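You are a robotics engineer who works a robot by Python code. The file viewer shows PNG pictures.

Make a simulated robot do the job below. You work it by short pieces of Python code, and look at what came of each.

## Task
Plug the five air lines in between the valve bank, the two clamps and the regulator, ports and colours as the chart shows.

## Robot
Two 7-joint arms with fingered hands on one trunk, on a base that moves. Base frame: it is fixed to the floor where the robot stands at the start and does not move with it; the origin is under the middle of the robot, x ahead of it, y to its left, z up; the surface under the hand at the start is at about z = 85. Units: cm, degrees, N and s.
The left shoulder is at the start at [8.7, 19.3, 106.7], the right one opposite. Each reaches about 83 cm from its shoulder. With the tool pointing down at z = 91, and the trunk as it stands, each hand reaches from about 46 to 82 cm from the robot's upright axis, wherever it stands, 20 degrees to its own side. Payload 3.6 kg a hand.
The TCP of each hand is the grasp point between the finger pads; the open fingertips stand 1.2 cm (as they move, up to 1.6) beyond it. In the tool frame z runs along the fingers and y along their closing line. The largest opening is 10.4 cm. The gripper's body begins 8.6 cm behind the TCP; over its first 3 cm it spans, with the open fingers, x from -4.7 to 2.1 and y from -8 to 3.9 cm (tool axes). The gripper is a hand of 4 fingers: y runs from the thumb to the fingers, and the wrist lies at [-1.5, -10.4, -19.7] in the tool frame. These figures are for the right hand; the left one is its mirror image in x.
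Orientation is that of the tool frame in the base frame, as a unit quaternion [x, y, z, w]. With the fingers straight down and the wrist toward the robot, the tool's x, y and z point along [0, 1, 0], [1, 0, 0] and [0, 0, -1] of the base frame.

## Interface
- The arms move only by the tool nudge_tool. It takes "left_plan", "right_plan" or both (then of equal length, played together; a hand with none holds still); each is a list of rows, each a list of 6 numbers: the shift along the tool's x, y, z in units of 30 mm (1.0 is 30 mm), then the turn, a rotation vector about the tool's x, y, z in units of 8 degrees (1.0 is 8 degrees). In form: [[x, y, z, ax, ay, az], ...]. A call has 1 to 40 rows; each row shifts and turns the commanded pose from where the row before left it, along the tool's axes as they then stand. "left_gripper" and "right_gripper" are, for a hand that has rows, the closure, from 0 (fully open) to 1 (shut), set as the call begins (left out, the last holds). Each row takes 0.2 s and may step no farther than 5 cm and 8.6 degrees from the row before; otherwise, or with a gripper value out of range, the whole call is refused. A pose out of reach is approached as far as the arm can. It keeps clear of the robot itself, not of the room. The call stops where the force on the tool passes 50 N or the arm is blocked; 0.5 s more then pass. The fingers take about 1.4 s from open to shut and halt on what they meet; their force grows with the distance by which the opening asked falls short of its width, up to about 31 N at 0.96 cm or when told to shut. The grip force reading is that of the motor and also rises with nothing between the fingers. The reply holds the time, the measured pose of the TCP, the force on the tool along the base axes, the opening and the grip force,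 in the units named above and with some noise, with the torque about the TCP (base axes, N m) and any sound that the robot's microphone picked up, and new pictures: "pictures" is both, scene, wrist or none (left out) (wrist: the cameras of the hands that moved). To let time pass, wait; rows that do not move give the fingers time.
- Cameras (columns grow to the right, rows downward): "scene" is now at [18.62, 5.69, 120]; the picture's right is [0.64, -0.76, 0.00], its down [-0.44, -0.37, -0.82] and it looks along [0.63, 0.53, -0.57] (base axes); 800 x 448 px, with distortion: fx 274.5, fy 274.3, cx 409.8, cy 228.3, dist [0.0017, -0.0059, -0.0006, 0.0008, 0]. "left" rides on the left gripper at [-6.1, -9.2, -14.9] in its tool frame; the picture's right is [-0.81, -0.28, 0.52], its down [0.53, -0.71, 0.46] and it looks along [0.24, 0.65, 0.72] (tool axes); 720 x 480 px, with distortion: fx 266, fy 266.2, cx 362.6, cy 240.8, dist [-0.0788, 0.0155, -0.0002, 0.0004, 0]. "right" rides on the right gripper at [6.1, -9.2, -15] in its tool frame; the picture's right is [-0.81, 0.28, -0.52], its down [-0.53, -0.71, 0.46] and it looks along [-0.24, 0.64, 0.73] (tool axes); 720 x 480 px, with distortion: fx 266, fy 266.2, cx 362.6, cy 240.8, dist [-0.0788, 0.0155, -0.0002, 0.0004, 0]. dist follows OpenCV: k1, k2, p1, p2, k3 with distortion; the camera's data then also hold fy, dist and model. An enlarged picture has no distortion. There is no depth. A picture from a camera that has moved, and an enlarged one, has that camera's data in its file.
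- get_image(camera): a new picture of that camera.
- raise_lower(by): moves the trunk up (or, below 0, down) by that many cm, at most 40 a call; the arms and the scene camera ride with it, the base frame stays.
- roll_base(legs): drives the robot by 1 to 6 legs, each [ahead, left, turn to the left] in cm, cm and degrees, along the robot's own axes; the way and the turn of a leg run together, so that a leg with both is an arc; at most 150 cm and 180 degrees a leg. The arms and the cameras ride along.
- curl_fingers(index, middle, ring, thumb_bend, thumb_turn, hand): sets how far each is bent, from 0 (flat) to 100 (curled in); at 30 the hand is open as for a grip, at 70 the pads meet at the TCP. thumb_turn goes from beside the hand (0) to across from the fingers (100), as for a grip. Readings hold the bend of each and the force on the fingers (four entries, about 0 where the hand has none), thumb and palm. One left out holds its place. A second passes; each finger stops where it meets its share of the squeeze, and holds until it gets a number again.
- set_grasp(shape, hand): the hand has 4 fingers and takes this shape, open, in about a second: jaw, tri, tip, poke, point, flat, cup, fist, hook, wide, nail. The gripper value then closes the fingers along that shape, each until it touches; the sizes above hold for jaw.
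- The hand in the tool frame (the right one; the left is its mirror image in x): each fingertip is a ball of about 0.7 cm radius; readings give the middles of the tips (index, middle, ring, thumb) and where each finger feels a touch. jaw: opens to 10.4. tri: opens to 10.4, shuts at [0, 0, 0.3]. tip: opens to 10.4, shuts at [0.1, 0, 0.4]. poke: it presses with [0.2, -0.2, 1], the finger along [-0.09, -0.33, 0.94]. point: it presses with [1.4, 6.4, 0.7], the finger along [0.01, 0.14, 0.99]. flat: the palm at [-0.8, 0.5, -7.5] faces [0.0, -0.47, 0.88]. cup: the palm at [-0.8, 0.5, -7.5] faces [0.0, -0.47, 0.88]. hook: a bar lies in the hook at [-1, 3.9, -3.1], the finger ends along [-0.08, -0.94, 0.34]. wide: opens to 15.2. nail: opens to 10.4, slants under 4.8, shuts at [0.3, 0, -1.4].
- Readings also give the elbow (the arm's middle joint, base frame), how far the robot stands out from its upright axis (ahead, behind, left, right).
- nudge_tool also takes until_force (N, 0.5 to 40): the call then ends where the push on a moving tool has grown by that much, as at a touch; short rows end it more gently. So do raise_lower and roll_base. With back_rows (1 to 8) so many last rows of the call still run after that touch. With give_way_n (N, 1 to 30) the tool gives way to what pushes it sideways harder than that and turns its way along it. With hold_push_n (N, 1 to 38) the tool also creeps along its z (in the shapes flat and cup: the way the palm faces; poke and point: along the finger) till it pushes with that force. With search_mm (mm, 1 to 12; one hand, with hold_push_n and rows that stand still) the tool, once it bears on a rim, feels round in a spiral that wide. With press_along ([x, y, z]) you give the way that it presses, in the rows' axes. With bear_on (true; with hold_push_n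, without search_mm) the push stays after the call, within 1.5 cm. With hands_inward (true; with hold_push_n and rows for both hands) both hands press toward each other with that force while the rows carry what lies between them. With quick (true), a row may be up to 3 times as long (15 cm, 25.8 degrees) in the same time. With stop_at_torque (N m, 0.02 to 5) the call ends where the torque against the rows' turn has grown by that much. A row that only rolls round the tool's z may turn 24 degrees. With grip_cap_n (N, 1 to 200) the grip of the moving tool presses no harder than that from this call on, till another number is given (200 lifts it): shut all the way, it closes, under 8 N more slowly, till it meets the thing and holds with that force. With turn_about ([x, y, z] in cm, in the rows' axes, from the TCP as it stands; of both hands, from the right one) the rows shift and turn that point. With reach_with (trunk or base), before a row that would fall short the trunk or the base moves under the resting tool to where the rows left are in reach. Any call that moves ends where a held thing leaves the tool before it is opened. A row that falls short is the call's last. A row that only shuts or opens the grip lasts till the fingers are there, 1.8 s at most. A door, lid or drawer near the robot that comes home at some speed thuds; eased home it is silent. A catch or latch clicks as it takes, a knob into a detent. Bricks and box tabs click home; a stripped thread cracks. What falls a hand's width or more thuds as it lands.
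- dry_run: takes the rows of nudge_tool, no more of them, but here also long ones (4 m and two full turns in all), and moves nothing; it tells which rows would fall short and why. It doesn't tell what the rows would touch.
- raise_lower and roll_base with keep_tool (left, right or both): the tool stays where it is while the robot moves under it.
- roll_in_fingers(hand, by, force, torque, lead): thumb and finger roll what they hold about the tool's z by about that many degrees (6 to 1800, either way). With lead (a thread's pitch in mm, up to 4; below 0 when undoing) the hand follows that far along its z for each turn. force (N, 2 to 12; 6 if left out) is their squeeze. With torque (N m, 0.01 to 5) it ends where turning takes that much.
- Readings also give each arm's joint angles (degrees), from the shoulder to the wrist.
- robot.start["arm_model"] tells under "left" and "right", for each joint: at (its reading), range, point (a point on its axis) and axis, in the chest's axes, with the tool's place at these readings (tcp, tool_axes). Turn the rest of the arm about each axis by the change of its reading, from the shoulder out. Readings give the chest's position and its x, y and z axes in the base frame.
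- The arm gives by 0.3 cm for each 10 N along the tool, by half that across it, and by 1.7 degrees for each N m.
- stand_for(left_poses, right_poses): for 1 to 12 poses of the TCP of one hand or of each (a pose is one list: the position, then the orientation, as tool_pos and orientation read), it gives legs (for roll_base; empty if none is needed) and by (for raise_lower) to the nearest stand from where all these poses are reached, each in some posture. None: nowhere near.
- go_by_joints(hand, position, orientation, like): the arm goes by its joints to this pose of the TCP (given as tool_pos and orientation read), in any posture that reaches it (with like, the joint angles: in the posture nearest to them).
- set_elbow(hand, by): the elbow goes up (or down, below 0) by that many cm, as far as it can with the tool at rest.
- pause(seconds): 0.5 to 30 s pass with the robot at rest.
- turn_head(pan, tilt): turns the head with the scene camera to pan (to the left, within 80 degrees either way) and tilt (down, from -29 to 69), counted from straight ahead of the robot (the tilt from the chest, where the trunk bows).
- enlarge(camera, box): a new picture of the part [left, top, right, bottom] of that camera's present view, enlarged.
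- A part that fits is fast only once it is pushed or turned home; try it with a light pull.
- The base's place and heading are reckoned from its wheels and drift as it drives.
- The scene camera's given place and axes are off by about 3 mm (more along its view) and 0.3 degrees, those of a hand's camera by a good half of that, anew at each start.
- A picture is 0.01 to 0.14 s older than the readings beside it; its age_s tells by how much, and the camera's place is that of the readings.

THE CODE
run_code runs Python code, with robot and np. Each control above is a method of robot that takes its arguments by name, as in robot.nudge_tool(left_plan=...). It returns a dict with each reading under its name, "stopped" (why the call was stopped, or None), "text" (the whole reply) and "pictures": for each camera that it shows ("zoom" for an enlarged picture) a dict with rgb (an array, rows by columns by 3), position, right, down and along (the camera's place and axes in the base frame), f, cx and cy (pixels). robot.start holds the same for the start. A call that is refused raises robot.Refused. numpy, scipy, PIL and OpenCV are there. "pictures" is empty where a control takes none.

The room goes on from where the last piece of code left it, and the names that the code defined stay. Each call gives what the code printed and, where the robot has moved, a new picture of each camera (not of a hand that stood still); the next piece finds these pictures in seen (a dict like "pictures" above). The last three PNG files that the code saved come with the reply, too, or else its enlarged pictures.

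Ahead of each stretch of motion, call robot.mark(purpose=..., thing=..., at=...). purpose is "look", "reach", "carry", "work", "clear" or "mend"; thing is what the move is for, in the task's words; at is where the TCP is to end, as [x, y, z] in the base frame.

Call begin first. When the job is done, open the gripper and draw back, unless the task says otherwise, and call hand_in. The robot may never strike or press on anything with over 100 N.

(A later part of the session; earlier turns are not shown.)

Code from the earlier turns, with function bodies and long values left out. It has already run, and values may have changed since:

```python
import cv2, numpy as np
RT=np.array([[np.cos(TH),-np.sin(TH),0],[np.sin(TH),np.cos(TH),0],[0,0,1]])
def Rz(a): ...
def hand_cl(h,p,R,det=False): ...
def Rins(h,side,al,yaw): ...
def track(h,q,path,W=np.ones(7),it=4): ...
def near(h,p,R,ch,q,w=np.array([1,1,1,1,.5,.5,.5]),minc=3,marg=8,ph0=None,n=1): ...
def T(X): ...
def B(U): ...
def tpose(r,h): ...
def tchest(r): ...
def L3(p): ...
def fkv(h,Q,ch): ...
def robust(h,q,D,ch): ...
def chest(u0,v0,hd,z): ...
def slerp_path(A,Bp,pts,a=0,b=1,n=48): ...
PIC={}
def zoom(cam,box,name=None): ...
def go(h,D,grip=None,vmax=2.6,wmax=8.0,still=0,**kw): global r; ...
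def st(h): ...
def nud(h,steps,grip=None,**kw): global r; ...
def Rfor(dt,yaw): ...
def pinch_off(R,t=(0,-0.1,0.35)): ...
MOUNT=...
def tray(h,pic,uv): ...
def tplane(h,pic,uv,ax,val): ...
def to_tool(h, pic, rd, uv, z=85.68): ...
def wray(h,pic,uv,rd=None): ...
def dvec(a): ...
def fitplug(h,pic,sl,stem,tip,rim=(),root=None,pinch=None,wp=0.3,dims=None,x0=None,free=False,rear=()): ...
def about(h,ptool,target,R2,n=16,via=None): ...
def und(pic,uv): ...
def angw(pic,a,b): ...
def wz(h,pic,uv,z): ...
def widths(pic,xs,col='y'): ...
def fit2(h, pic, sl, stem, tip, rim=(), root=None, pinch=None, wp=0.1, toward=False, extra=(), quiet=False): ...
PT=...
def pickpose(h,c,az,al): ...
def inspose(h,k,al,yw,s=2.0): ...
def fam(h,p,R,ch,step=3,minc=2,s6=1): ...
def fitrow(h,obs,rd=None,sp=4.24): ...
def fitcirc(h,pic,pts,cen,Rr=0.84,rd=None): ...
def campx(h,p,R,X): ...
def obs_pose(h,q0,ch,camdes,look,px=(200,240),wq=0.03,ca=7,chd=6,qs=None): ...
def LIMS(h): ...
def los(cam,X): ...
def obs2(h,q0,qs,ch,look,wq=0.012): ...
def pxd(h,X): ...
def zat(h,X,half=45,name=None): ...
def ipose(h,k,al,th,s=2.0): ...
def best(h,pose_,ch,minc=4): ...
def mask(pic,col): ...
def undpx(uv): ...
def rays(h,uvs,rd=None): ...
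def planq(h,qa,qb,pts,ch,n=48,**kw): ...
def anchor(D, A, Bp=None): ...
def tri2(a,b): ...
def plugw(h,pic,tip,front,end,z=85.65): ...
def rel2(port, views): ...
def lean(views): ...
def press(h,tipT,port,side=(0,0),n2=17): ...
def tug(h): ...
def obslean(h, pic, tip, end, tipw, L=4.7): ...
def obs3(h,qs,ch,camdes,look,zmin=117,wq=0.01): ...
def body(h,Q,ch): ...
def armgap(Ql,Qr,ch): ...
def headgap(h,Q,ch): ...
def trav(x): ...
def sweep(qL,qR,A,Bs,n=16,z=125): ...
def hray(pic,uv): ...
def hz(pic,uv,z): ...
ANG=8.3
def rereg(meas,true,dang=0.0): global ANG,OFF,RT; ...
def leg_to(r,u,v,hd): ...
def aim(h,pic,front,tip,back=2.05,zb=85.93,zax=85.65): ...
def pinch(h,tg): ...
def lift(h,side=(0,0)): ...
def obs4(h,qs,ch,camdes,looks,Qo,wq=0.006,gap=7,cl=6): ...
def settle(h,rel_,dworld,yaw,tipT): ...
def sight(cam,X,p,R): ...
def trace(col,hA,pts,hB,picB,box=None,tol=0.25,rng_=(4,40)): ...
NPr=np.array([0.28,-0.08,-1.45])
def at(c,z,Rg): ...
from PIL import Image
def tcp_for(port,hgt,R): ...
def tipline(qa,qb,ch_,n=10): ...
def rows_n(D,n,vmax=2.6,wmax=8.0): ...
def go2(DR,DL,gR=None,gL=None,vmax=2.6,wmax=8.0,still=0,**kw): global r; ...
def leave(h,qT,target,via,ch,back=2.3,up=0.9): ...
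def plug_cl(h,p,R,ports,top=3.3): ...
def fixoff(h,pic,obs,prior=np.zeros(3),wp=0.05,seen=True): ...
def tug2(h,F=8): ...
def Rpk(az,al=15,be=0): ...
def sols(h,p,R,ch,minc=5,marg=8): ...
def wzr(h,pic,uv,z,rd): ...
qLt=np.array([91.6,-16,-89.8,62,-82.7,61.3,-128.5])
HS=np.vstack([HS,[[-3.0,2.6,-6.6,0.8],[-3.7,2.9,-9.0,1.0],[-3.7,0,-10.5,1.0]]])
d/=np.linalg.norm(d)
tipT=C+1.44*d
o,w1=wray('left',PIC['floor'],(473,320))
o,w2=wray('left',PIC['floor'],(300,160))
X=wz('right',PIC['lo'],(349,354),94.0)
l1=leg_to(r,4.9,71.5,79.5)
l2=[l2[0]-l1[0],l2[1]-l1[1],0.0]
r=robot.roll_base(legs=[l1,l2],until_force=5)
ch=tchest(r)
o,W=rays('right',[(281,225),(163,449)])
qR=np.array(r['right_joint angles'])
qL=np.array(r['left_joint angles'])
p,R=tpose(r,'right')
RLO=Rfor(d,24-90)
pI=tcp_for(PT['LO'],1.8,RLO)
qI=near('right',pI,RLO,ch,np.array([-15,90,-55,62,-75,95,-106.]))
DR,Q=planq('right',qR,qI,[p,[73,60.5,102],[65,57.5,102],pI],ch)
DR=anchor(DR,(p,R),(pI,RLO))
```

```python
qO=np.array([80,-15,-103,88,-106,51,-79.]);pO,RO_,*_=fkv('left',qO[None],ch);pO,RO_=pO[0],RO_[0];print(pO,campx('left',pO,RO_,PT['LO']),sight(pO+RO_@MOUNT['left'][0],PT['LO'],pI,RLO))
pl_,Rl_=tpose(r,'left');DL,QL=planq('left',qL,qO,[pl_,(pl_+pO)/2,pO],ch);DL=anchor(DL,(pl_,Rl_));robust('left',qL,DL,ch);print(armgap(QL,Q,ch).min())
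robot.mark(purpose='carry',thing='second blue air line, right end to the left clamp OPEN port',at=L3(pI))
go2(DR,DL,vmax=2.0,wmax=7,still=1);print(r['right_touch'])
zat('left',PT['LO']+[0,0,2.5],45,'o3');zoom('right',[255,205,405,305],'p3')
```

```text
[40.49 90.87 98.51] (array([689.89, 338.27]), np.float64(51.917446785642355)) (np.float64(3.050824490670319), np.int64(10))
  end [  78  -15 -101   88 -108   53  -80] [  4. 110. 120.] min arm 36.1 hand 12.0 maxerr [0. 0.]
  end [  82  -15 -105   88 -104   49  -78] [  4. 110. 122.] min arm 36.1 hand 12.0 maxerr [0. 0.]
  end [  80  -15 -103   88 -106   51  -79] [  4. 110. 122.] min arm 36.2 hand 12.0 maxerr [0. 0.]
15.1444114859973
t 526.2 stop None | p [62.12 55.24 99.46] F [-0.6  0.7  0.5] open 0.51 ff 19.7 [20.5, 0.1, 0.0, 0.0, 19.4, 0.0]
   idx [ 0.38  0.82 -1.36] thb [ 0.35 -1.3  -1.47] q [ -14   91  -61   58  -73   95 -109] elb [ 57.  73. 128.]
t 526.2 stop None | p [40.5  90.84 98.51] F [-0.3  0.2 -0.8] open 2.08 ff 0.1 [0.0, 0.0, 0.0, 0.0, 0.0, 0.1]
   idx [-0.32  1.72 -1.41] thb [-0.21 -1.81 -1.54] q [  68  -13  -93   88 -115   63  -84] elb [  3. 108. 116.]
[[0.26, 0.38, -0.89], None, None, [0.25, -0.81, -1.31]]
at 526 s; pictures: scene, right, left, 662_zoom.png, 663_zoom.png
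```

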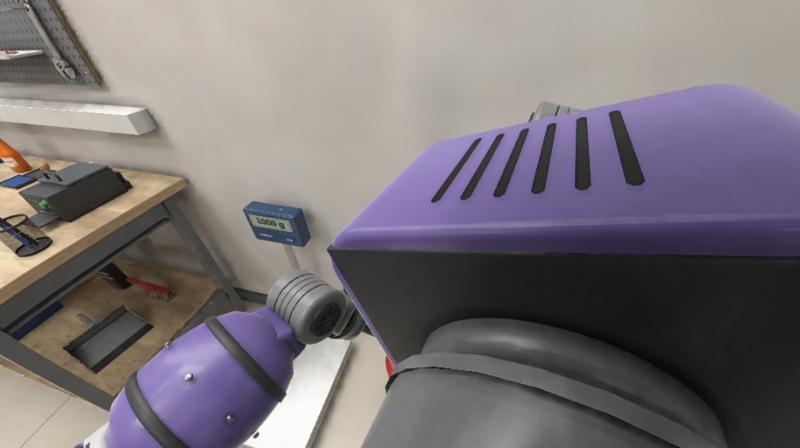

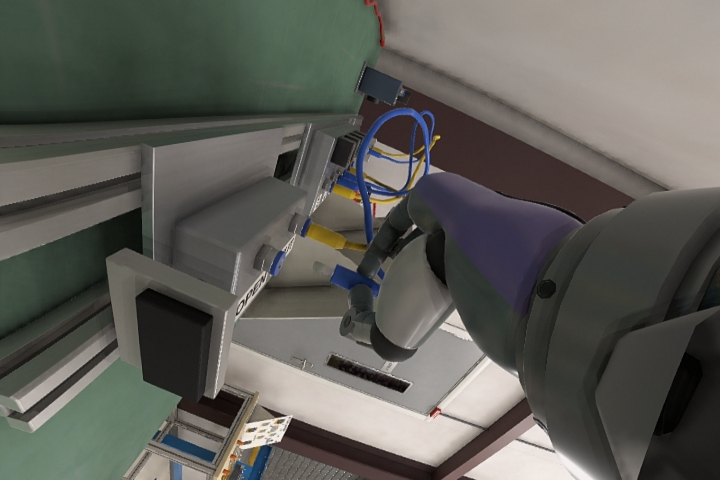

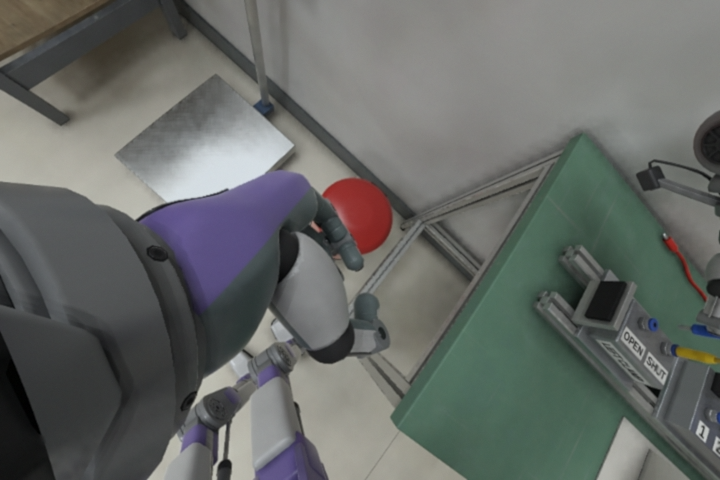

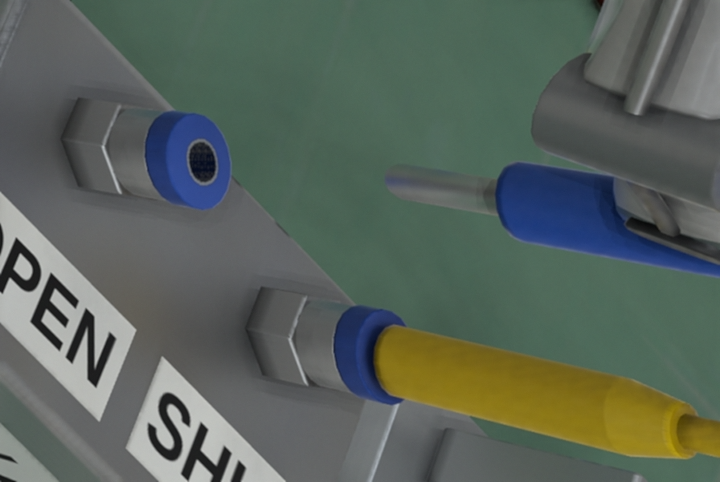

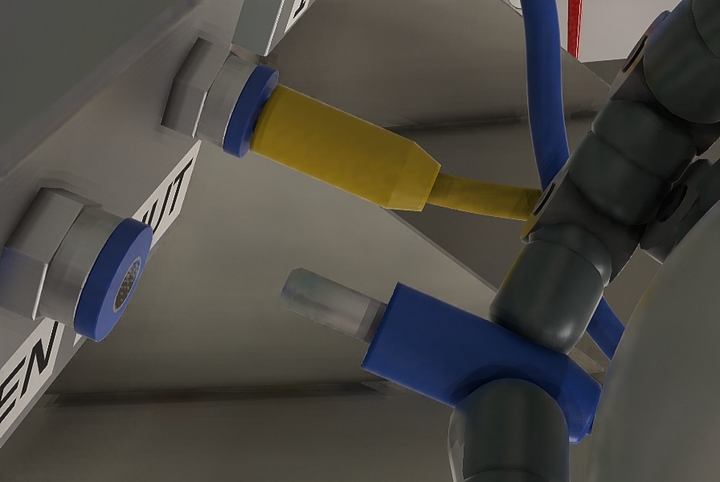

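```python
rl=rel2(PT['LO'],[('right',PIC['p3'],(128,284),[(289,286),(381,326)]),('left',PIC['o3'],(202,162),[(392,180),(514,201)])])
dw=lean([('right',PIC['p3'],(289,286),(590,415)),('left',PIC['o3'],(392,180),(615,215))])
dy=lean([('right',PIC['p3'],(265,118),(432,185)),('left',PIC['o3'],(390,363),(685,431))])
p,R=tpose(r,'right');print('model',p+R@tipT-PT['LO'],R@d)
```

```text
rel [ 0.58 -0.56  1.99] miss 0.03
  rel [ 0.53 -0.56  3.37] miss 0.07
  planes meet at 67 deg; side leans [np.float64(-0.8), np.float64(-0.6)] [[-0.82  0.57 -0.01]
 [-0.85 -0.53 -0.01]]
  dir [ 0.01 -0.   -1.  ]
  planes meet at 56 deg; side leans [np.float64(0.8), np.float64(-1.2)] [[-0.88  0.47  0.01]
 [-0.88 -0.47 -0.02]]
  dir [ 0.    0.04 -1.  ]
model [0.13 0.1  1.89] [-0.  0. -1.]
at 526 s; pictures: none, as the robot has not moved
```

```python
port,d=settle('right',rl[0],[0.01,-0.005,-1],24-90,tipT)
zat('left',PT['LO']+[0,0,2],33,'o3');zoom('right',[255,215,390,305],'p3')
```

```text
t 528.0 stop None | p [61.58 55.79 97.76] F [0.2 0.3 0.3] open 0.51 ff 19.6 [20.4, 0.0, 0.0, 0.1, 19.5, 0.0]
   idx [ 0.38  0.82 -1.36] thb [ 0.35 -1.3  -1.47] q [ -12   88  -59   57  -76   97 -108] elb [ 57.  72. 127.]
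port [62.5  56.26 93.9 ] tip [0.01 0.01 0.28]
at 528 s; pictures: scene, right, 666_zoom.png, 667_zoom.png
```

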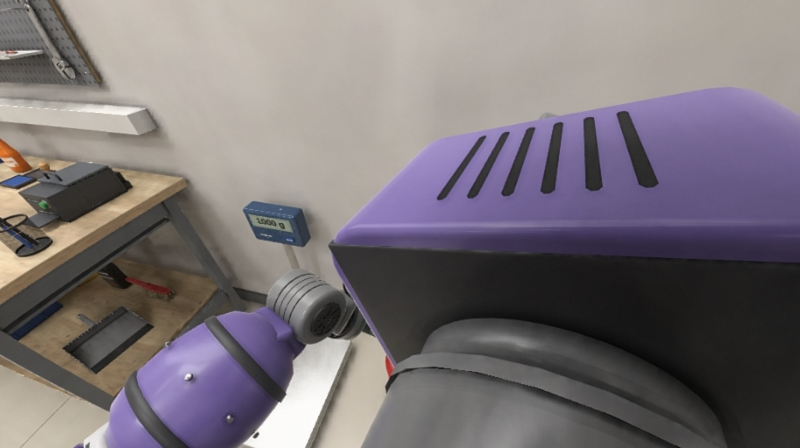

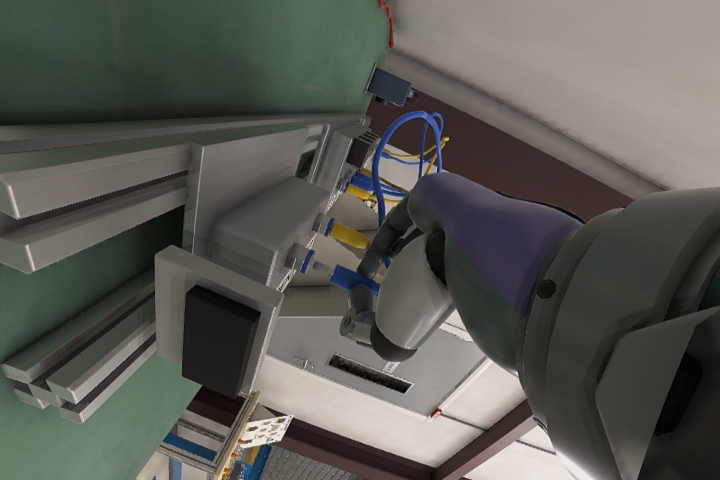

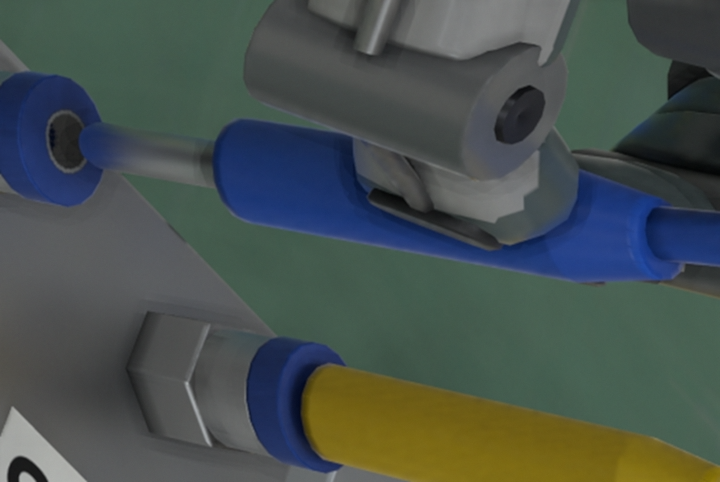

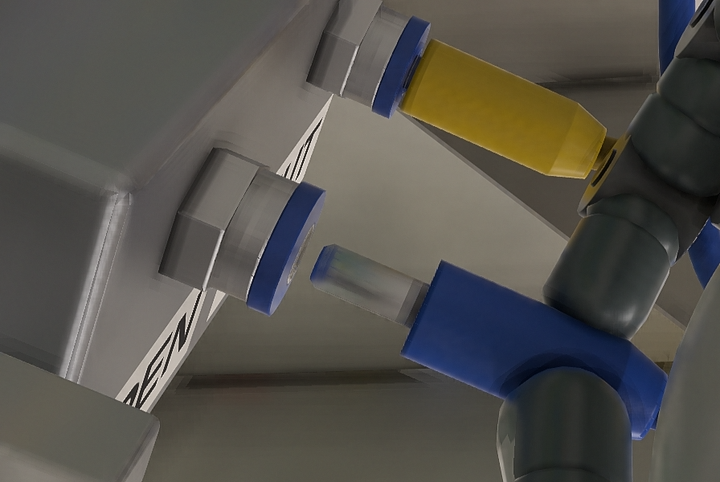

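```python
rl=rel2(PT['LO'],[('right',PIC['p3'],(298,253),[(318,265)]),('left',PIC['o3'],(66,141),[(87,143)])])
p,R=tpose(r,'right');port=p+R@tipT-rl[0]
robot.mark(purpose='work',thing='second blue air line into the left clamp OPEN port',at=L3(p-[0,0,1.8]))
hd_=press('right',tipT,port,side=-rl[0][:2])
zat('left',PT['LO']+[0,0,0.5],36,'o3')
```

```text
rel [-0.02  0.07  0.27] miss 0.06
t 529.5 stop None | p [61.64 55.67 97.  ] F [0.3 0.4 4.4] open 0.52 ff 20.1 [20.5, 0.0, 0.0, 0.1, 19.5, 0.0]
   idx [ 0.43  0.91 -1.26] thb [ 0.35 -1.3  -1.47] q [ -11   86  -59   55  -77   98 -108] elb [ 56.  72. 126.]
depth 0.50 [ 0.04 -0.06]
t 533.3 stop None | p [61.82 55.75 95.44] F [-1.3  1.8 16.1] open 0.5 ff 19.8 [18.8, 0.0, 0.0, 0.0, 20.6, 0.0]
   idx [ 0.39  0.86 -1.27] thb [-0.18 -1.29 -1.55] q [  -8   81  -58   49  -82  100 -109] elb [ 56.  72. 124.]
heard snap [[0.18, 0.38, -0.95], None, None, [-0.13, -0.78, -1.26]]
depth 2.05 [0.24 0.  ]
at 533 s; pictures: scene, right, 671_zoom.png
```

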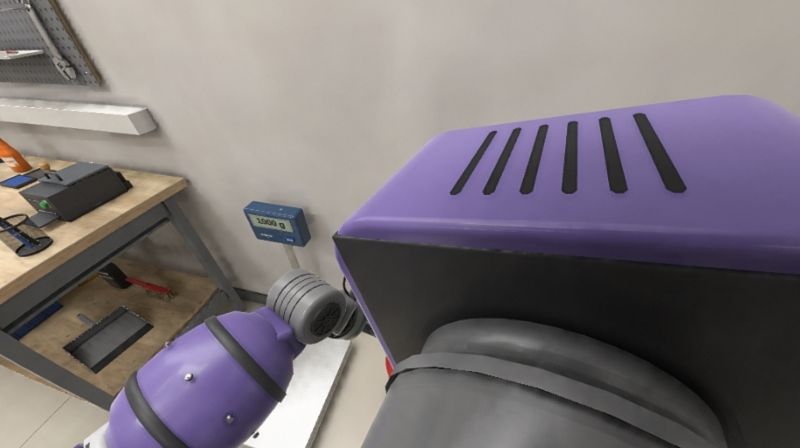

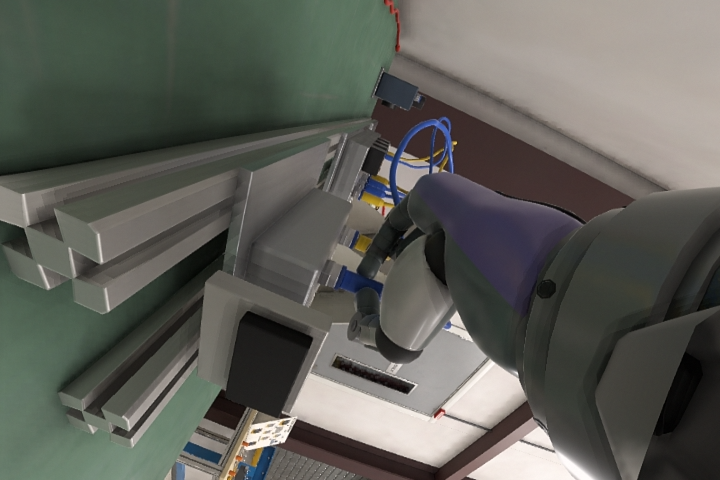

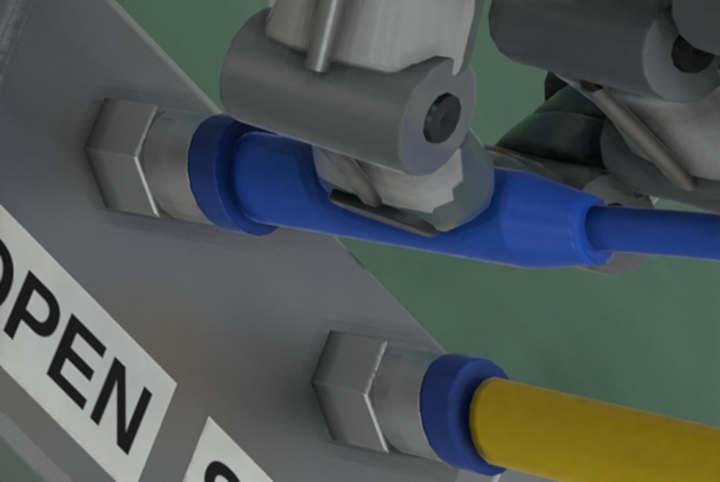

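```python
print(tug2('right',7));zat('left',PT['LO']+[0,0,0.5],36,'o3')
```

```text
t 534.1 stop None | p [61.83 55.66 95.51] F [1.7 0.6 3.5] open 0.5 ff 19.9 [21.2, 0.0, 0.0, 0.0, 19.3, 0.0]
   idx [ 0.39  0.86 -1.27] thb [-0.09 -1.2  -1.5 ] q [  -9   82  -58   51  -80   99 -108] elb [ 56.  72. 125.]
t 536.2 stop stopped in row 8 (right hand): the force on the tool changed by as much as was asked; the commanded pose now lies on the row's line, as far along as the tool got | p [61.54 55.63 95.98] F [-0.9  2.5 -0.1] open 0.43 ff 19.9 [20.9, 0.1, 0.0, 0.1, 21.0, 0.1]
   idx [ 0.39  0.86 -1.27] thb [ 0.17 -1.27 -1.45] q [ -10   84  -58   52  -79   98 -108] elb [ 56.  72. 125.]
heard None
stopped in row 8 (right hand): the force on the tool changed by as much as was asked; the commanded pose now lies on the row's line, as far along as the tool got
at 536 s; pictures: scene, right, 675_zoom.png
```

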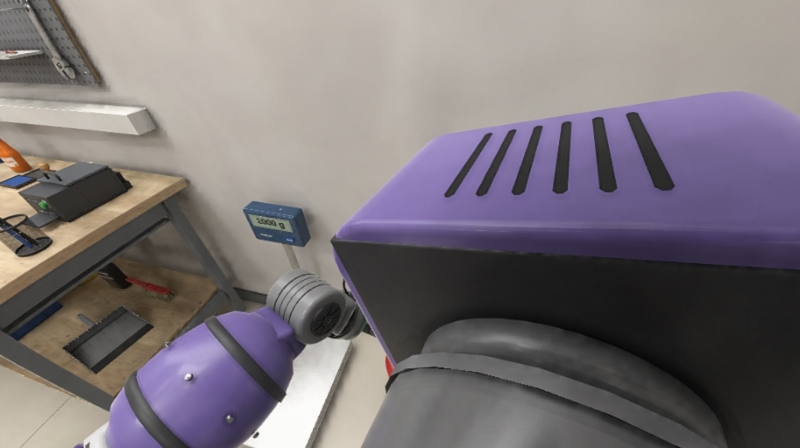

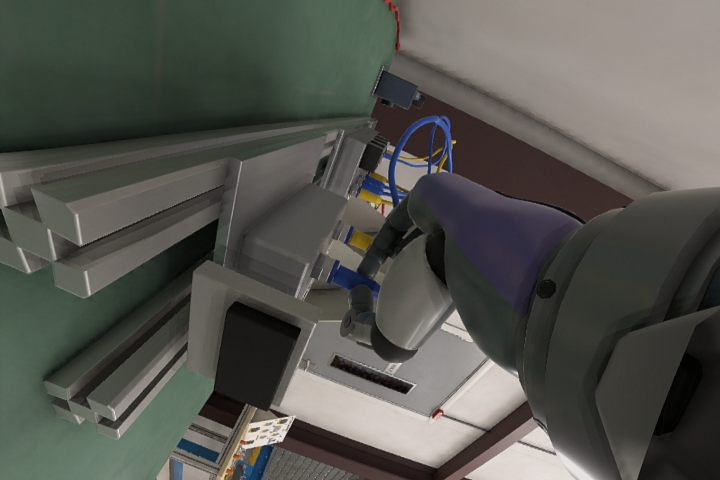

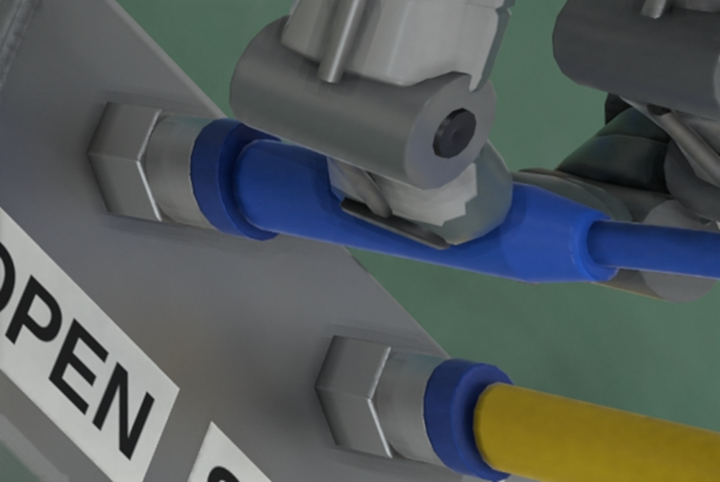

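```python
def fmt(S,q1=-15):
    return '%d'%len(S)+(str(np.round(S[np.abs(S[:,0]-q1).argmin()]).astype(int).tolist()) if len(S) else '')
print('P')
for al in(15,22):
 for th in(-35,-22,-12):
  R=Rins('right',1,al,th-90);g=PT['P']+[0,0,1.6]-R@np.array([0.3,-0.05,-0.95]);print(al,th,'hand %.1f plug4 %.1f'%(hand_cl('right',g,R),plug_cl('right',g,R,['4'])))
  for cz in(131.3,125,120):
    out=[]
    for sv in(22,30,38,46):
        S=sols('right',g,R,chest(13.6,sv,79.4,cz),minc=3.5,marg=5);out.append('s%d:'%sv+fmt(S[S[:,5]>0],-25))
    print('   ',cz,' '.join(out))
print('L pick')
for az in(88,100):
  R=Rpk(az,15,0);g=np.array([85,45,85.95])-R@NPr
  for cz in(131.3,125):
    out=[]
    for sv in(26,32,38,44,50):
        S=sols('right',g,R,chest(13.6,sv,79.4,cz),minc=3.5,marg=5);out.append('s%d:'%sv+fmt(S[(S[:,5]>0)&(S[:,4]<0)])+'/'+fmt(S[S[:,5]<0]))
    print(az,cz,' '.join(out))
```

```text
P
15 -35 hand 0.2 plug4 2.0
    131.3 s22:0 s30:0 s38:0 s46:0
    125 s22:13[-25, 96, -48, 62, -9, 109, -90] s30:0 s38:0 s46:0
    120 s22:2[17, 103, -84, 71, -12, 110, -90] s30:0 s38:0 s46:0
15 -22 hand 0.2 plug4 1.3
    131.3 s22:0 s30:2[41, 76, -136, 42, -14, 110, -101] s38:0 s46:0
    125 s22:10[-25, 97, -40, 65, -23, 108, -88] s30:21[-27, 95, -52, 60, -21, 105, -102] s38:31[-25, 87, -64, 50, -22, 105, -113] s46:0
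    120 s22:6[-12, 107, -60, 73, -16, 105, -97] s30:0 s38:0 s46:0
15 -12 hand 0.3 plug4 0.7
    131.3 s22:0 s30:10[17, 81, -88, 49, -41, 110, -92] s38:23[-21, 77, -52, 42, -49, 110, -101] s46:0
    125 s22:9[-22, 98, -36, 68, -33, 107, -86] s30:18[-22, 97, -52, 66, -31, 101, -100] s38:24[-26, 92, -60, 59, -29, 98, -112] s46:0
    120 s22:7[-19, 111, -52, 77, -21, 102, -99] s30:8[-4, 106, -72, 74, -28, 99, -106] s38:0 s46:0
22 -35 hand 0.4 plug4 2.0
    131.3 s22:25[-26, 82, -32, 54, -28, 108, -67] s30:31[-25, 82, -52, 49, -21, 107, -84] s38:0 s46:0
    125 s22:15[-22, 102, -56, 69, -5, 101, -88] s30:20[-27, 97, -64, 62, -4, 102, -101] s38:27[-24, 87, -76, 49, -4, 106, -111] s46:0
    120 s22:9[-27, 112, -64, 76, 5, 102, -103] s30:5[11, 104, -96, 69, -9, 103, -102] s38:0 s46:0
22 -22 hand 0.3 plug4 1.2
    131.3 s22:15[-2, 83, -52, 55, -39, 110, -70] s30:28[-25, 84, -44, 53, -36, 106, -83] s38:32[-25, 81, -60, 45, -31, 104, -98] s46:0
    125 s22:13[-23, 104, -48, 71, -17, 99, -88] s30:17[-25, 101, -60, 68, -16, 96, -100] s38:22[-23, 93, -72, 58, -15, 96, -111] s46:0
    120 s22:8[-22, 115, -60, 79, -8, 97, -100] s30:9[-19, 109, -72, 74, -10, 95, -110] s38:0 s46:0
22 -12 hand 0.7 plug4 0.6
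    131.3 s22:10[16, 83, -68, 58, -47, 110, -72] s30:28[-25, 85, -40, 59, -46, 104, -82] s38:36[-26, 85, -56, 54, -39, 98, -96] s46:36[-26, 78, -68, 41, -35, 97, -110]
    125 s22:14[-21, 105, -44, 74, -27, 98, -86] s30:16[-25, 104, -56, 73, -24, 92, -99] s38:20[-24, 98, -68, 66, -23, 89, -110] s46:26[-26, 89, -76, 54, -20, 88, -121]
    120 s22:8[-21, 117, -56, 82, -16, 94, -99] s30:9[-30, 114, -64, 80, -12, 88, -114] s38:7[-3, 105, -88, 73, -22, 87, -115] s46:21[-26, 95, -84, 60, -11, 85, -130]
L pick
88 131.3 s26:18[-2, 68, -16, 69, -150, 39, -78]/18[-2, 68, -16, 69, 30, -39, 102] s32:25[-14, 82, -28, 75, -154, 28, -50]/25[-14, 82, -28, 75, 26, -28, 130] s38:3[-41, 62, 20, 78, -151, 32, -82]/23[-16, 90, -44, 78, 3, -22, 166] s44:1[-59, 65, 24, 78, -157, 22, -67]/22[-13, 93, -60, 78, -24, -22, -160] s50:0/24[-17, 93, -68, 76, -44, -27, -134]
88 125 s26:16[-13, 102, -28, 86, -152, 27, -31]/20[-13, 102, -28, 86, 28, -27, 149] s32:0/9[-22, 112, -40, 90, -9, -23, -160] s38:0/6[-12, 109, -56, 91, -26, -25, -146] s44:0/13[-16, 109, -64, 90, -43, -32, -126] s50:0/16[-18, 106, -72, 86, -53, -39, -114]
100 131.3 s26:20[-6, 69, -12, 67, -142, 29, -95]/20[-6, 69, -12, 67, 38, -29, 85] s32:9[-20, 82, -24, 72, -159, 16, -55]/17[-14, 84, -32, 72, 18, -16, 131] s38:2[-44, 63, 20, 74, -139, 20, -101]/4[-44, 63, 20, 74, 41, -20, 79] s44:0/24[-16, 92, -60, 73, -56, -22, -137] s50:0/25[-15, 91, -72, 70, -67, -30, -121]
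100 125 s26:11[11, 98, -48, 84, -159, 18, -41]/18[-14, 103, -32, 84, 5, -16, 164] s32:0/8[-11, 107, -48, 87, -32, -19, -153] s38:0/13[-17, 109, -56, 87, -52, -29, -128] s44:0/14[-13, 106, -68, 85, -61, -36, -119] s50:0/17[-15, 103, -76, 81, -66, -44, -111]
at 536 s; pictures: none, as the robot has not moved
```

```python
p,R=tpose(r,'right');qR=np.array(r['right_joint angles']);p1=p-R[:,2]*2.5+[0,0,0.9]
p2=np.array([70,60,100.]);R2_=Rins('right',1,42,14-90)
D=slerp_path(R,R2_,[p,p1,p2],a=0.1,n=24);robust('right',qR,D,ch);print([round(hand_cl('right',*x),1) for x in D[::3]])
robot.mark(purpose='clear',thing='second blue air line in the left clamp OPEN port',at=L3(p2))
nud('right',[[0,0,0]]*2,grip=0.8)
go('right',anchor(D,tpose(r,'right'),(p2,R2_)),vmax=2.0)
pl=robot.get_image(camera='left')['pictures']['left'];Image.fromarray(pl['rgb']).save('/tmp/left.png')
```

```text
end [ -11   95  -60   47  -60   90 -101] [ 57.  73. 131.] min arm 10.2 hand 0.5 maxerr [0. 0.]
  end [ -11   95  -60   47  -61   90 -101] [ 57.  73. 131.] min arm 10.2 hand 0.5 maxerr [0. 0.]
  end [ -11   95  -59   47  -60   90 -101] [ 57.  73. 131.] min arm 10.2 hand 0.5 maxerr [0. 0.]
[np.float64(0.3), np.float64(0.9), np.float64(1.7), np.float64(2.4), np.float64(3.2), np.float64(4.2), np.float64(5.3), np.float64(6.4), np.float64(6.7)]
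t 537.8 stop None | p [61.5  55.66 96.14] F [ 0.7 -0.1  0.1] open 2.23 ff 0.1 [0.1, 0.1, 0.0, 0.0, 0.0, 0.1]
   idx [ 0.15  1.78 -1.3 ] thb [ 0.28 -1.77 -1.51] q [ -10   84  -58   52  -79   98 -108] elb [ 56.  72. 125.]
t 539.8 stop None | p [70.17 59.95 99.73] F [-0.9 -0.   0.8] open 2.16 ff 0.0 [0.1, 0.1, 0.0, 0.0, 0.0, 0.1]
   idx [ 0.21  1.9  -1.27] thb [ 0.28 -1.77 -1.51] q [ -12   94  -59   46  -61   90 -102] elb [ 57.  73. 130.]
at 540 s; pictures: scene, right, left.png
```

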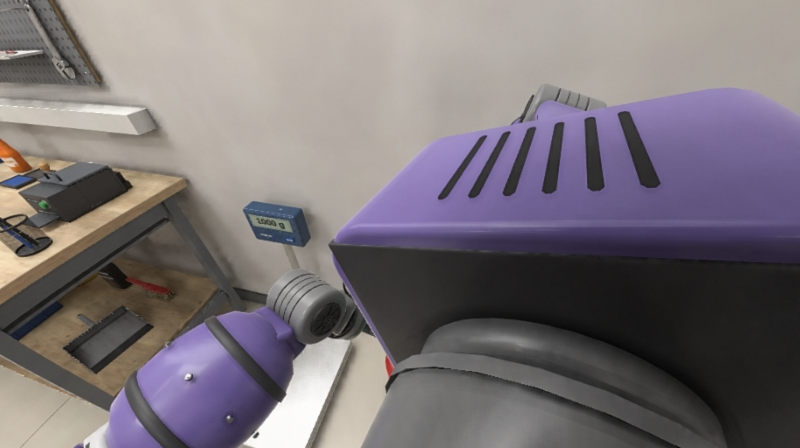

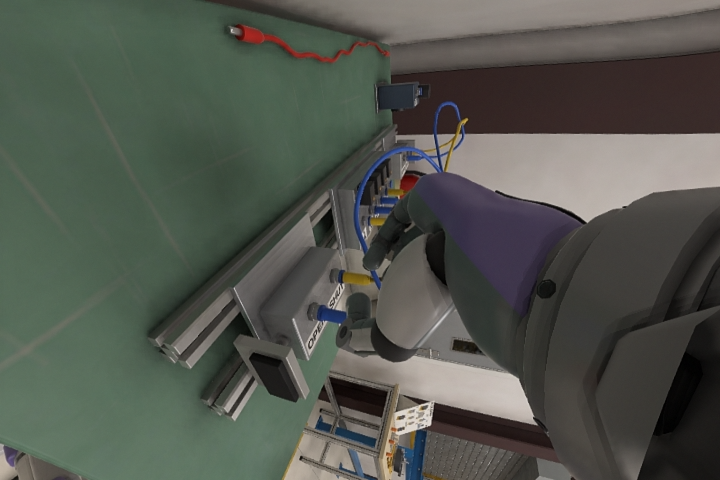

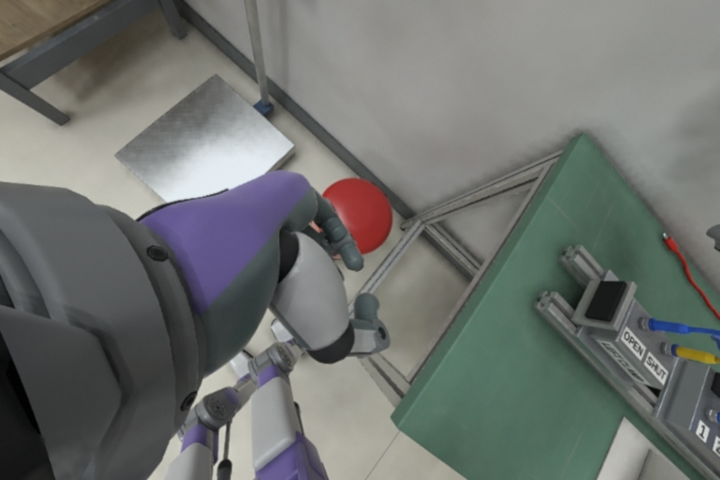

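```python
p,R=tpose(r,'right');qR=np.array(r['right_joint angles']);qL=np.array(r['left_joint angles']);ch=tchest(r)
bx=T(np.r_[r['robot x, y, heading'][:2],0]);print(bx,r['robot x, y, heading'],ANG)
Rt_=Rpk(10,12,0);pT=np.array([79,63,100.5]);qT=near('right',pT,Rt_,ch,np.array([-10,110,-70,68,-65,40,-35.]),w=np.array([2,1,1,1,.5,.5,.5]));print(np.round(qT))
DR,Q=planq('right',qR,qT,[p,(p+pT)/2+[0,0,0.5],pT],ch);DR=anchor(DR,(p,R),(pT,Rt_));robust('right',qR,DR,ch)
way=np.array([bx[:2],[4.8,72],[5.4,60],[13.0,48.5]]);pts=np.vstack([a+(b-a)*np.linspace(0,1,6)[1:,None] for a,b in zip(way[:-1],way[1:])])
o=track('right',track('right',qR,[(a,b,ch) for a,b in DR])[-1,:7],[(pT,Rt_,chest(x,y,79.4,131.3)) for x,y in pts]);print(np.round(o[::2],1))
pl_,Rl_=tpose(r,'left');pO,RO_,*_=fkv('left',qLt[None],ch);pO,RO_=pO[0],RO_[0]
DL,QL=planq('left',qL,qLt,[pl_,(pl_+pO)/2,pO],ch);DL=anchor(DL,(pl_,Rl_));robust('left',qL,DL,ch)
```

```text
[ 6.89 80.8   0.  ] [-6.32, 81.97, 89.3] 10.0
[-12. 119. -78.  87. -69.  26. -37.]
  end [-13 119 -78  87 -68  26 -37] [ 55.  78. 143.] min arm 10.1 hand 6.7 maxerr [0. 0.]
  end [-11 119 -78  87 -70  27 -36] [ 55.  77. 143.] min arm 10.1 hand 6.7 maxerr [0. 0.]
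  end [ -7 119 -79  87 -73  28 -35] [ 55.  76. 143.] min arm 10.1 hand 6.7 maxerr [0. 0.]
[[-13.9 119.  -73.8  86.4 -68.5  28.9 -36.4  54.6  76.  142.6   0.    0. ]
 [-15.7 118.9 -66.7  84.2 -68.9  34.7 -35.6  53.9  73.2 142.3   0.    0. ]
 [-17.9 118.1 -59.1  81.2 -69.4  40.7 -35.1  53.3  70.3 141.7   0.    0. ]
 [-22.1 118.4 -48.7  80.1 -71.   47.2 -32.   53.5  66.8 141.3   0.    0. ]
 [-27.8 118.3 -37.2  77.4 -71.8  53.8 -30.   53.9  63.5 140.5   0.    0. ]
 [-33.7 120.5 -27.4  77.7 -71.7  58.3 -26.1  55.2  61.  140.4   0.    0. ]
 [-38.4 124.6 -20.   80.7 -70.3  61.2 -20.6  57.4  59.  140.8   0.    0. ]
 [-43.5 129.1 -12.7  81.5 -67.7  64.  -16.4  59.3  57.3 140.9   0.    0. ]]
  end [  83  -17  -78   62  -96   70 -128] [  5. 111. 124.] min arm 35.3 hand 12.3 maxerr [0. 0.]
  end [  79  -18  -71   62 -104   75 -129] [  5. 110. 122.] min arm 34.9 hand 12.3 maxerr [0. 0.]
  end [  83  -17  -78   62  -96   70 -128] [  5. 111. 124.] min arm 35.3 hand 12.3 maxerr [0. 0.]
at 540 s; pictures: none, as the robot has not moved
```

```python
Rt_=Rpk(0,10,0);qT=near('right',pT,Rt_,ch,np.array([-10,110,-70,68,-65,40,-35.]),w=np.array([2,1,1,1,.5,.5,.5]));print(np.round(qT))
DR,Q=planq('right',qR,qT,[p,(p+pT)/2+[0,0,0.5],pT],ch);DR=anchor(DR,(p,R),(pT,Rt_))
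robot.mark(purpose='reach',thing='red air line, left end',at=L3([84.5,44.5,87]))
go2(DR,DL,vmax=2.6)
def legs_to(r,pts,hd=79.4):
    L=[np.array(leg_to(r,u,v,r['robot x, y, heading'][2]-ANG)) for u,v in pts];out=[];prev=np.zeros(3)
    for l in L: out.append([float(l[0]-prev[0]),float(l[1]-prev[1]),0.0]);prev=l
    return out
lg=legs_to(r,[(4.9,72),(5.4,60),(12.6,48)]);print(lg)
if np.linalg.norm(r['right_contact_force'])<3:
    r=robot.roll_base(legs=lg,keep_tool='right');st('right');print(T(np.r_[r['robot x, y, heading'][:2],0]),r['robot x, y, heading'])
```

```text
[-12. 117. -75.  81. -57.  37. -43.]
t 542.2 stop None | p [ 78.95  62.89 100.7 ] F [ 0.2 -0.1  0.4] open 2.16 ff 0.0 [0.0, 0.0, 0.0, 0.0, 0.0, 0.0]
   idx [ 0.21  1.9  -1.27] thb [ 0.28 -1.77 -1.51] q [-12 117 -75  81 -56  37 -43] elb [ 55.  77. 141.]
t 542.2 stop None | p [ 43.18 106.89 108.34] F [-0.6 -0.1 -0.4] open 2.08 ff 0.0 [0.0, 0.1, 0.0, 0.0, 0.0, 0.0]
   idx [-0.32  1.72 -1.41] thb [-0.21 -1.81 -1.54] q [  90  -17  -87   61  -86   63 -129] elb [  5. 111. 127.]
[[-9.012397692438674, 0.32510962749899697, 0.0], [-11.698520250830613, -2.719305782898734, 0.0], [-10.454553927747217, -9.302811519740954, 0.0]]
t 550.3 stop None | p [ 79.35  62.96 100.54] F [ 0.3  0.1 -0.5] open 2.16 ff 0.0 [0.0, 0.1, 0.0, 0.0, 0.0, 0.0]
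   idx [ 0.21  1.9  -1.27] thb [ 0.28 -1.77 -1.51] q [-50 128  -7  71 -58  72 -19] elb [ 60.  57. 139.]
[12.92 47.32  0.  ] [5.43, 50.05, 90.0]
at 550 s; pictures: scene, right, left
```

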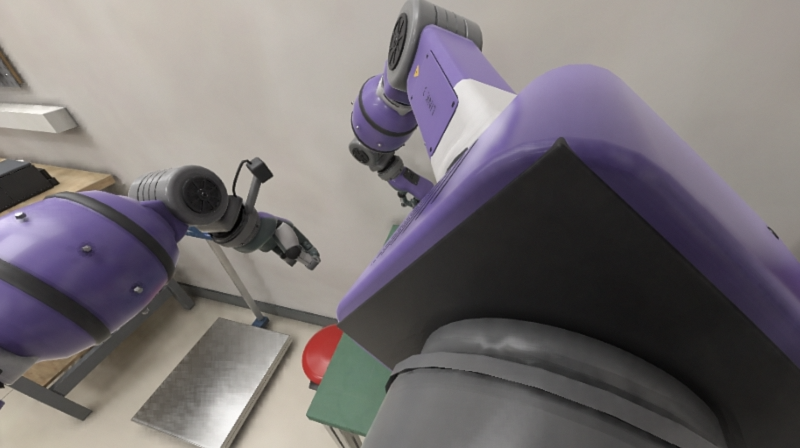

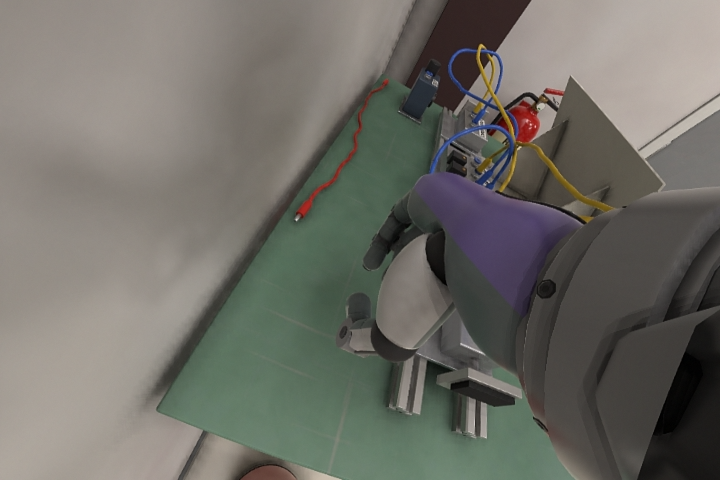

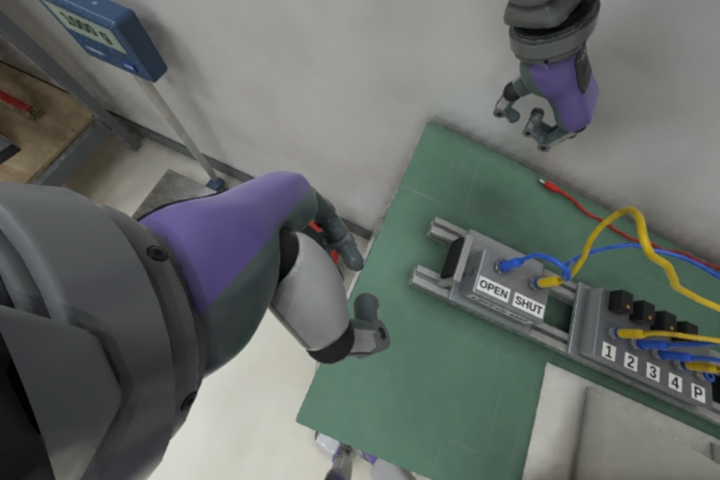

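```python
r=robot.roll_base(legs=[leg_to(r,13.8,29.5,79.4)]);st('right');ch=tchest(r);print(T(np.r_[r['robot x, y, heading'][:2],0]),r['robot x, y, heading'])
zat('right',[88.2,45.5,85.6],50,'red');pl=robot.get_image(camera='left')['pictures']['left'];pr=robot.get_image(camera='right')['pictures']['right']
```

```text
t 552.2 stop None | p [ 80.25  43.42 100.56] F [ 0.1 -0.9 -0.2] open 2.16 ff 0.1 [0.1, 0.0, 0.0, 0.1, 0.0, 0.0]
   idx [ 0.21  1.9  -1.27] thb [ 0.28 -1.77 -1.51] q [-49 128  -7  71 -58  72 -19] elb [ 61.  38. 139.]
[13.82 29.29  0.  ] [9.45, 32.45, 88.8]
at 552 s; pictures: scene, right, left, 685_zoom.png
```

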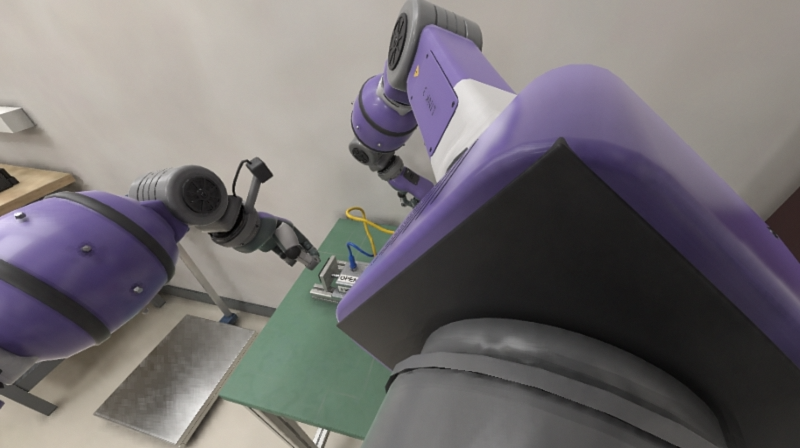

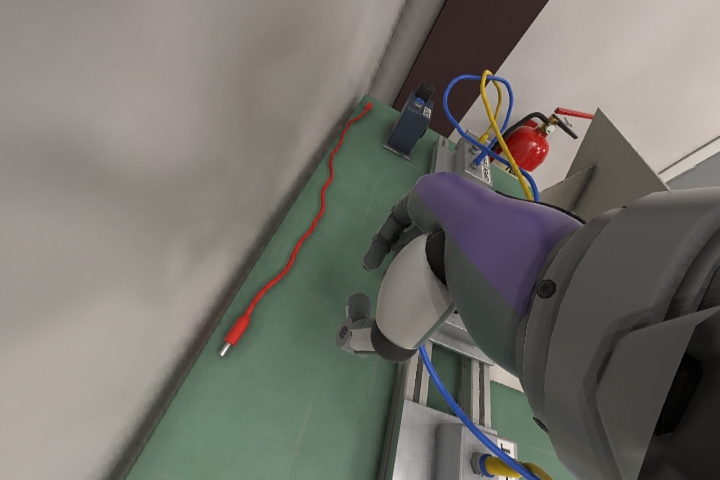

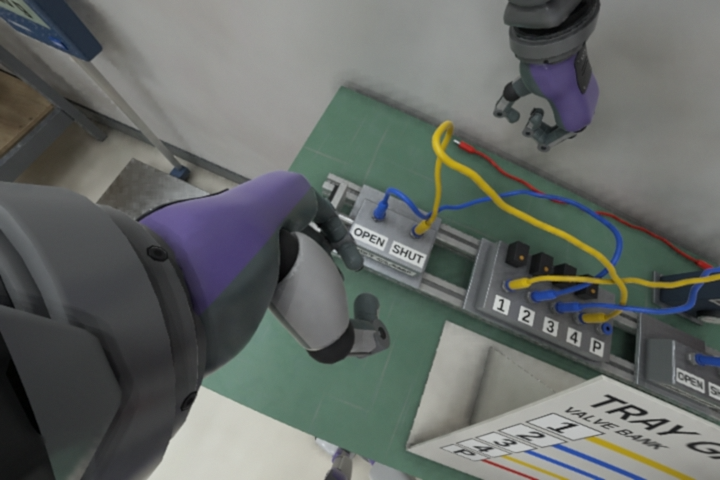

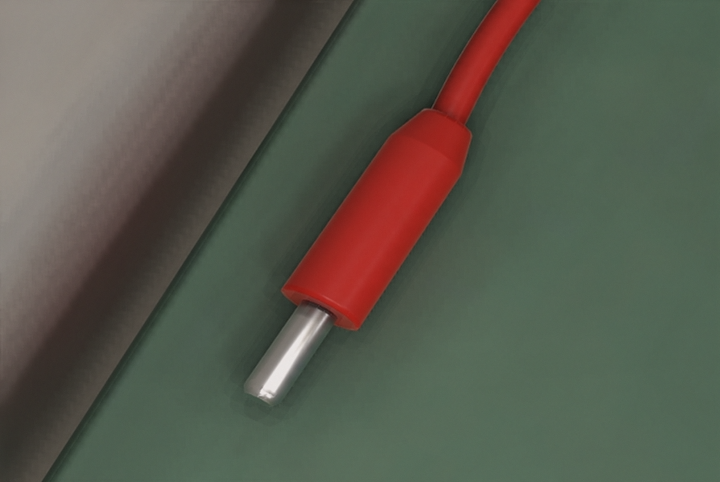

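```python
fL,dL,azL=plugw('right',PIC['red'],(259,396),(320,311),(447,124));print('edge',wz('right',PIC['red'],(45,480),85),wz('right',PIC['red'],(355,0),85))
o,W=rays('right',[(490,463),(403,155),(366,95)]);print([np.round(o+w*(z-o[2])/w[2],1) for w,z in zip(W,(94,85.4,85))])
trace('b','right',[(422,350),(435,380),(455,408),(480,437),(505,458)],'left',pl,box=(385,180,625,280),tol=0.3,rng_=(8,50))
qR=np.array(r['right_joint angles']);p,R=tpose(r,'right');ch=tchest(r)
cL=fL-2.05*dL
for az in(70,80,90):
  for be in(3,6):
    Rk=Rpk(az,15,be);S_=cL+[1.6,-1.0,0];S_[2]=86.05;pS=S_-Rk@np.array([0.03,5.4,0.35]);S=sols('right',pS,Rk,ch,minc=4,marg=5);S2=sols('right',pS-[4.5,0,0],Rk,ch,minc=4,marg=5)
    print(az,be,np.round(pS,1),fmt(S[(S[:,5]>0)&(S[:,4]<0)]),fmt(S2[(S2[:,5]>0)&(S2[:,4]<0)]),np.round(hand_cl('right',pS,Rk),1))
```

```text
tip [88.34 48.21 85.65] front [88.24 46.89 85.65] end [88.09 43.71 85.65] az 86.9 len 1.32 4.50
edge [90.33 50.03 85.  ] [90.57 42.28 85.  ]
[array([63.2, 49.6, 94. ]), array([77.4, -1.3, 85.4]), array([ 92.1, -20.1,  85. ])]
(422, 350) [array([71.9, 43. , 95.1])]
(435, 380) [array([70.1, 45. , 94.9])]
(455, 408) [array([68.3, 46.8, 95.5])]
(480, 437) [array([66.7, 48.5, 96.8])]
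(505, 458) [array([65.4, 49.5, 98. ])]
70 3 [84.6 45.6 86.7] 19[-6, 69, -8, 76, -148, 56, -66] 20[-15, 70, -4, 88, -151, 62, -57] 2.5
70 6 [84.7 45.6 86.9] 20[-7, 68, -4, 75, -144, 56, -71] 24[-15, 75, -8, 87, -144, 57, -54] 2.2
80 3 [84.4 44.7 86.7] 22[-14, 77, -12, 78, -144, 43, -65] 29[-14, 86, -24, 89, -149, 44, -44] 2.4
80 6 [84.4 44.7 86.9] 23[-14, 78, -12, 76, -137, 41, -69] 31[-15, 87, -24, 88, -143, 41, -47] 2.1
90 3 [84.3 43.7 86.7] 25[-15, 85, -24, 77, -143, 28, -60] 23[-15, 91, -32, 89, -156, 32, -39] 2.2
90 6 [84.4 43.7 86.9] 27[-15, 86, -24, 76, -133, 26, -69] 22[-15, 92, -32, 88, -149, 29, -44] 2.0
at 552 s; pictures: none, as the robot has not moved
```

```python
Xb=B(fL);db=RT@dL
rereg([63.2,49.6,94],[62.9,49.85,94],dang=1.1);fL=T(Xb);dL=RT.T@db;ch=tchest(r);p,R=tpose(r,'right');print(fL,dL)
Rk=Rpk(80,15,5);ib=np.array([0.03,5.4,0.35]);S_=fL-3.2*dL+[1.6,0,0];S_[2]=86.02;pS=S_-Rk@ib;hv=pS+[0,0,2.2]
qH=near('right',hv,Rk,ch,np.array([-25,85,-8,80,-138,41,-66.]));print(np.round(qH),hv)
D,Q=planq('right',qR,qH,[p,[83,44.3,95.5],hv],ch,chd=1.5);D=anchor(D,(p,R),(hv,Rk));robust('right',qR,D+[(pS,Rk),(pS-[4.6,0,0],Rk)],ch)
print([round(hand_cl('right',*x),1) for x in D[::6]],[round(float((x[0]+x[1]@[0,6.5,0])[0]),1) for x in D[::6]])
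```

```text
[87.88 46.66 85.65] [0.07 1.   0.  ]
[ -28.   87.   -8.   81. -135.   37.  -60.] [83.95 44.28 89.02]
  end [ -53   99    1   89 -148   34  -29] [ 63.  25. 131.] min arm 11.3 hand 2.7 maxerr [0. 0.]
  end [ -55  107   -6   89 -152   30  -14] [ 63.  29. 133.] min arm 11.5 hand 2.7 maxerr [0. 0.]
  end [ -54   95    6   89 -147   36  -34] [ 63.  24. 130.] min arm 11.2 hand 2.7 maxerr [0. 0.]
[np.float64(6.9), np.float64(7.0), np.float64(7.3), np.float64(6.3), np.float64(5.1), np.float64(4.1), np.float64(3.4), np.float64(2.9), np.float64(2.7)] [79.7, 81.8, 83.9, 85.7, 87.1, 88.3, 89.2, 89.9, 90.3]
at 552 s; pictures: none, as the robot has not moved
```

```python
robot.mark(purpose='reach',thing='red air line, left end',at=L3(pS))
go('right',D,grip=0.1,vmax=2.2,still=1)
zoom('right',[300,185,420,285],'pk');p,R=tpose(r,'right');print('index',p+R@np.array(r['right_fingertips'][0]))
```

```text
t 555.3 stop None | p [84.   44.09 89.14] F [-0.3 -1.1  0. ] open 9.13 ff 0.1 [0.1, 0.0, 0.1, 0.0, 0.1, 0.0]
   idx [-0.06  5.34  0.28] thb [-0.05 -5.46  0.27] q [ -49  106  -10   81 -139   23  -30] elb [ 63.  29. 133.]
index [89.21 43.18 88.37]
at 555 s; pictures: scene, right, 690_zoom.png
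```

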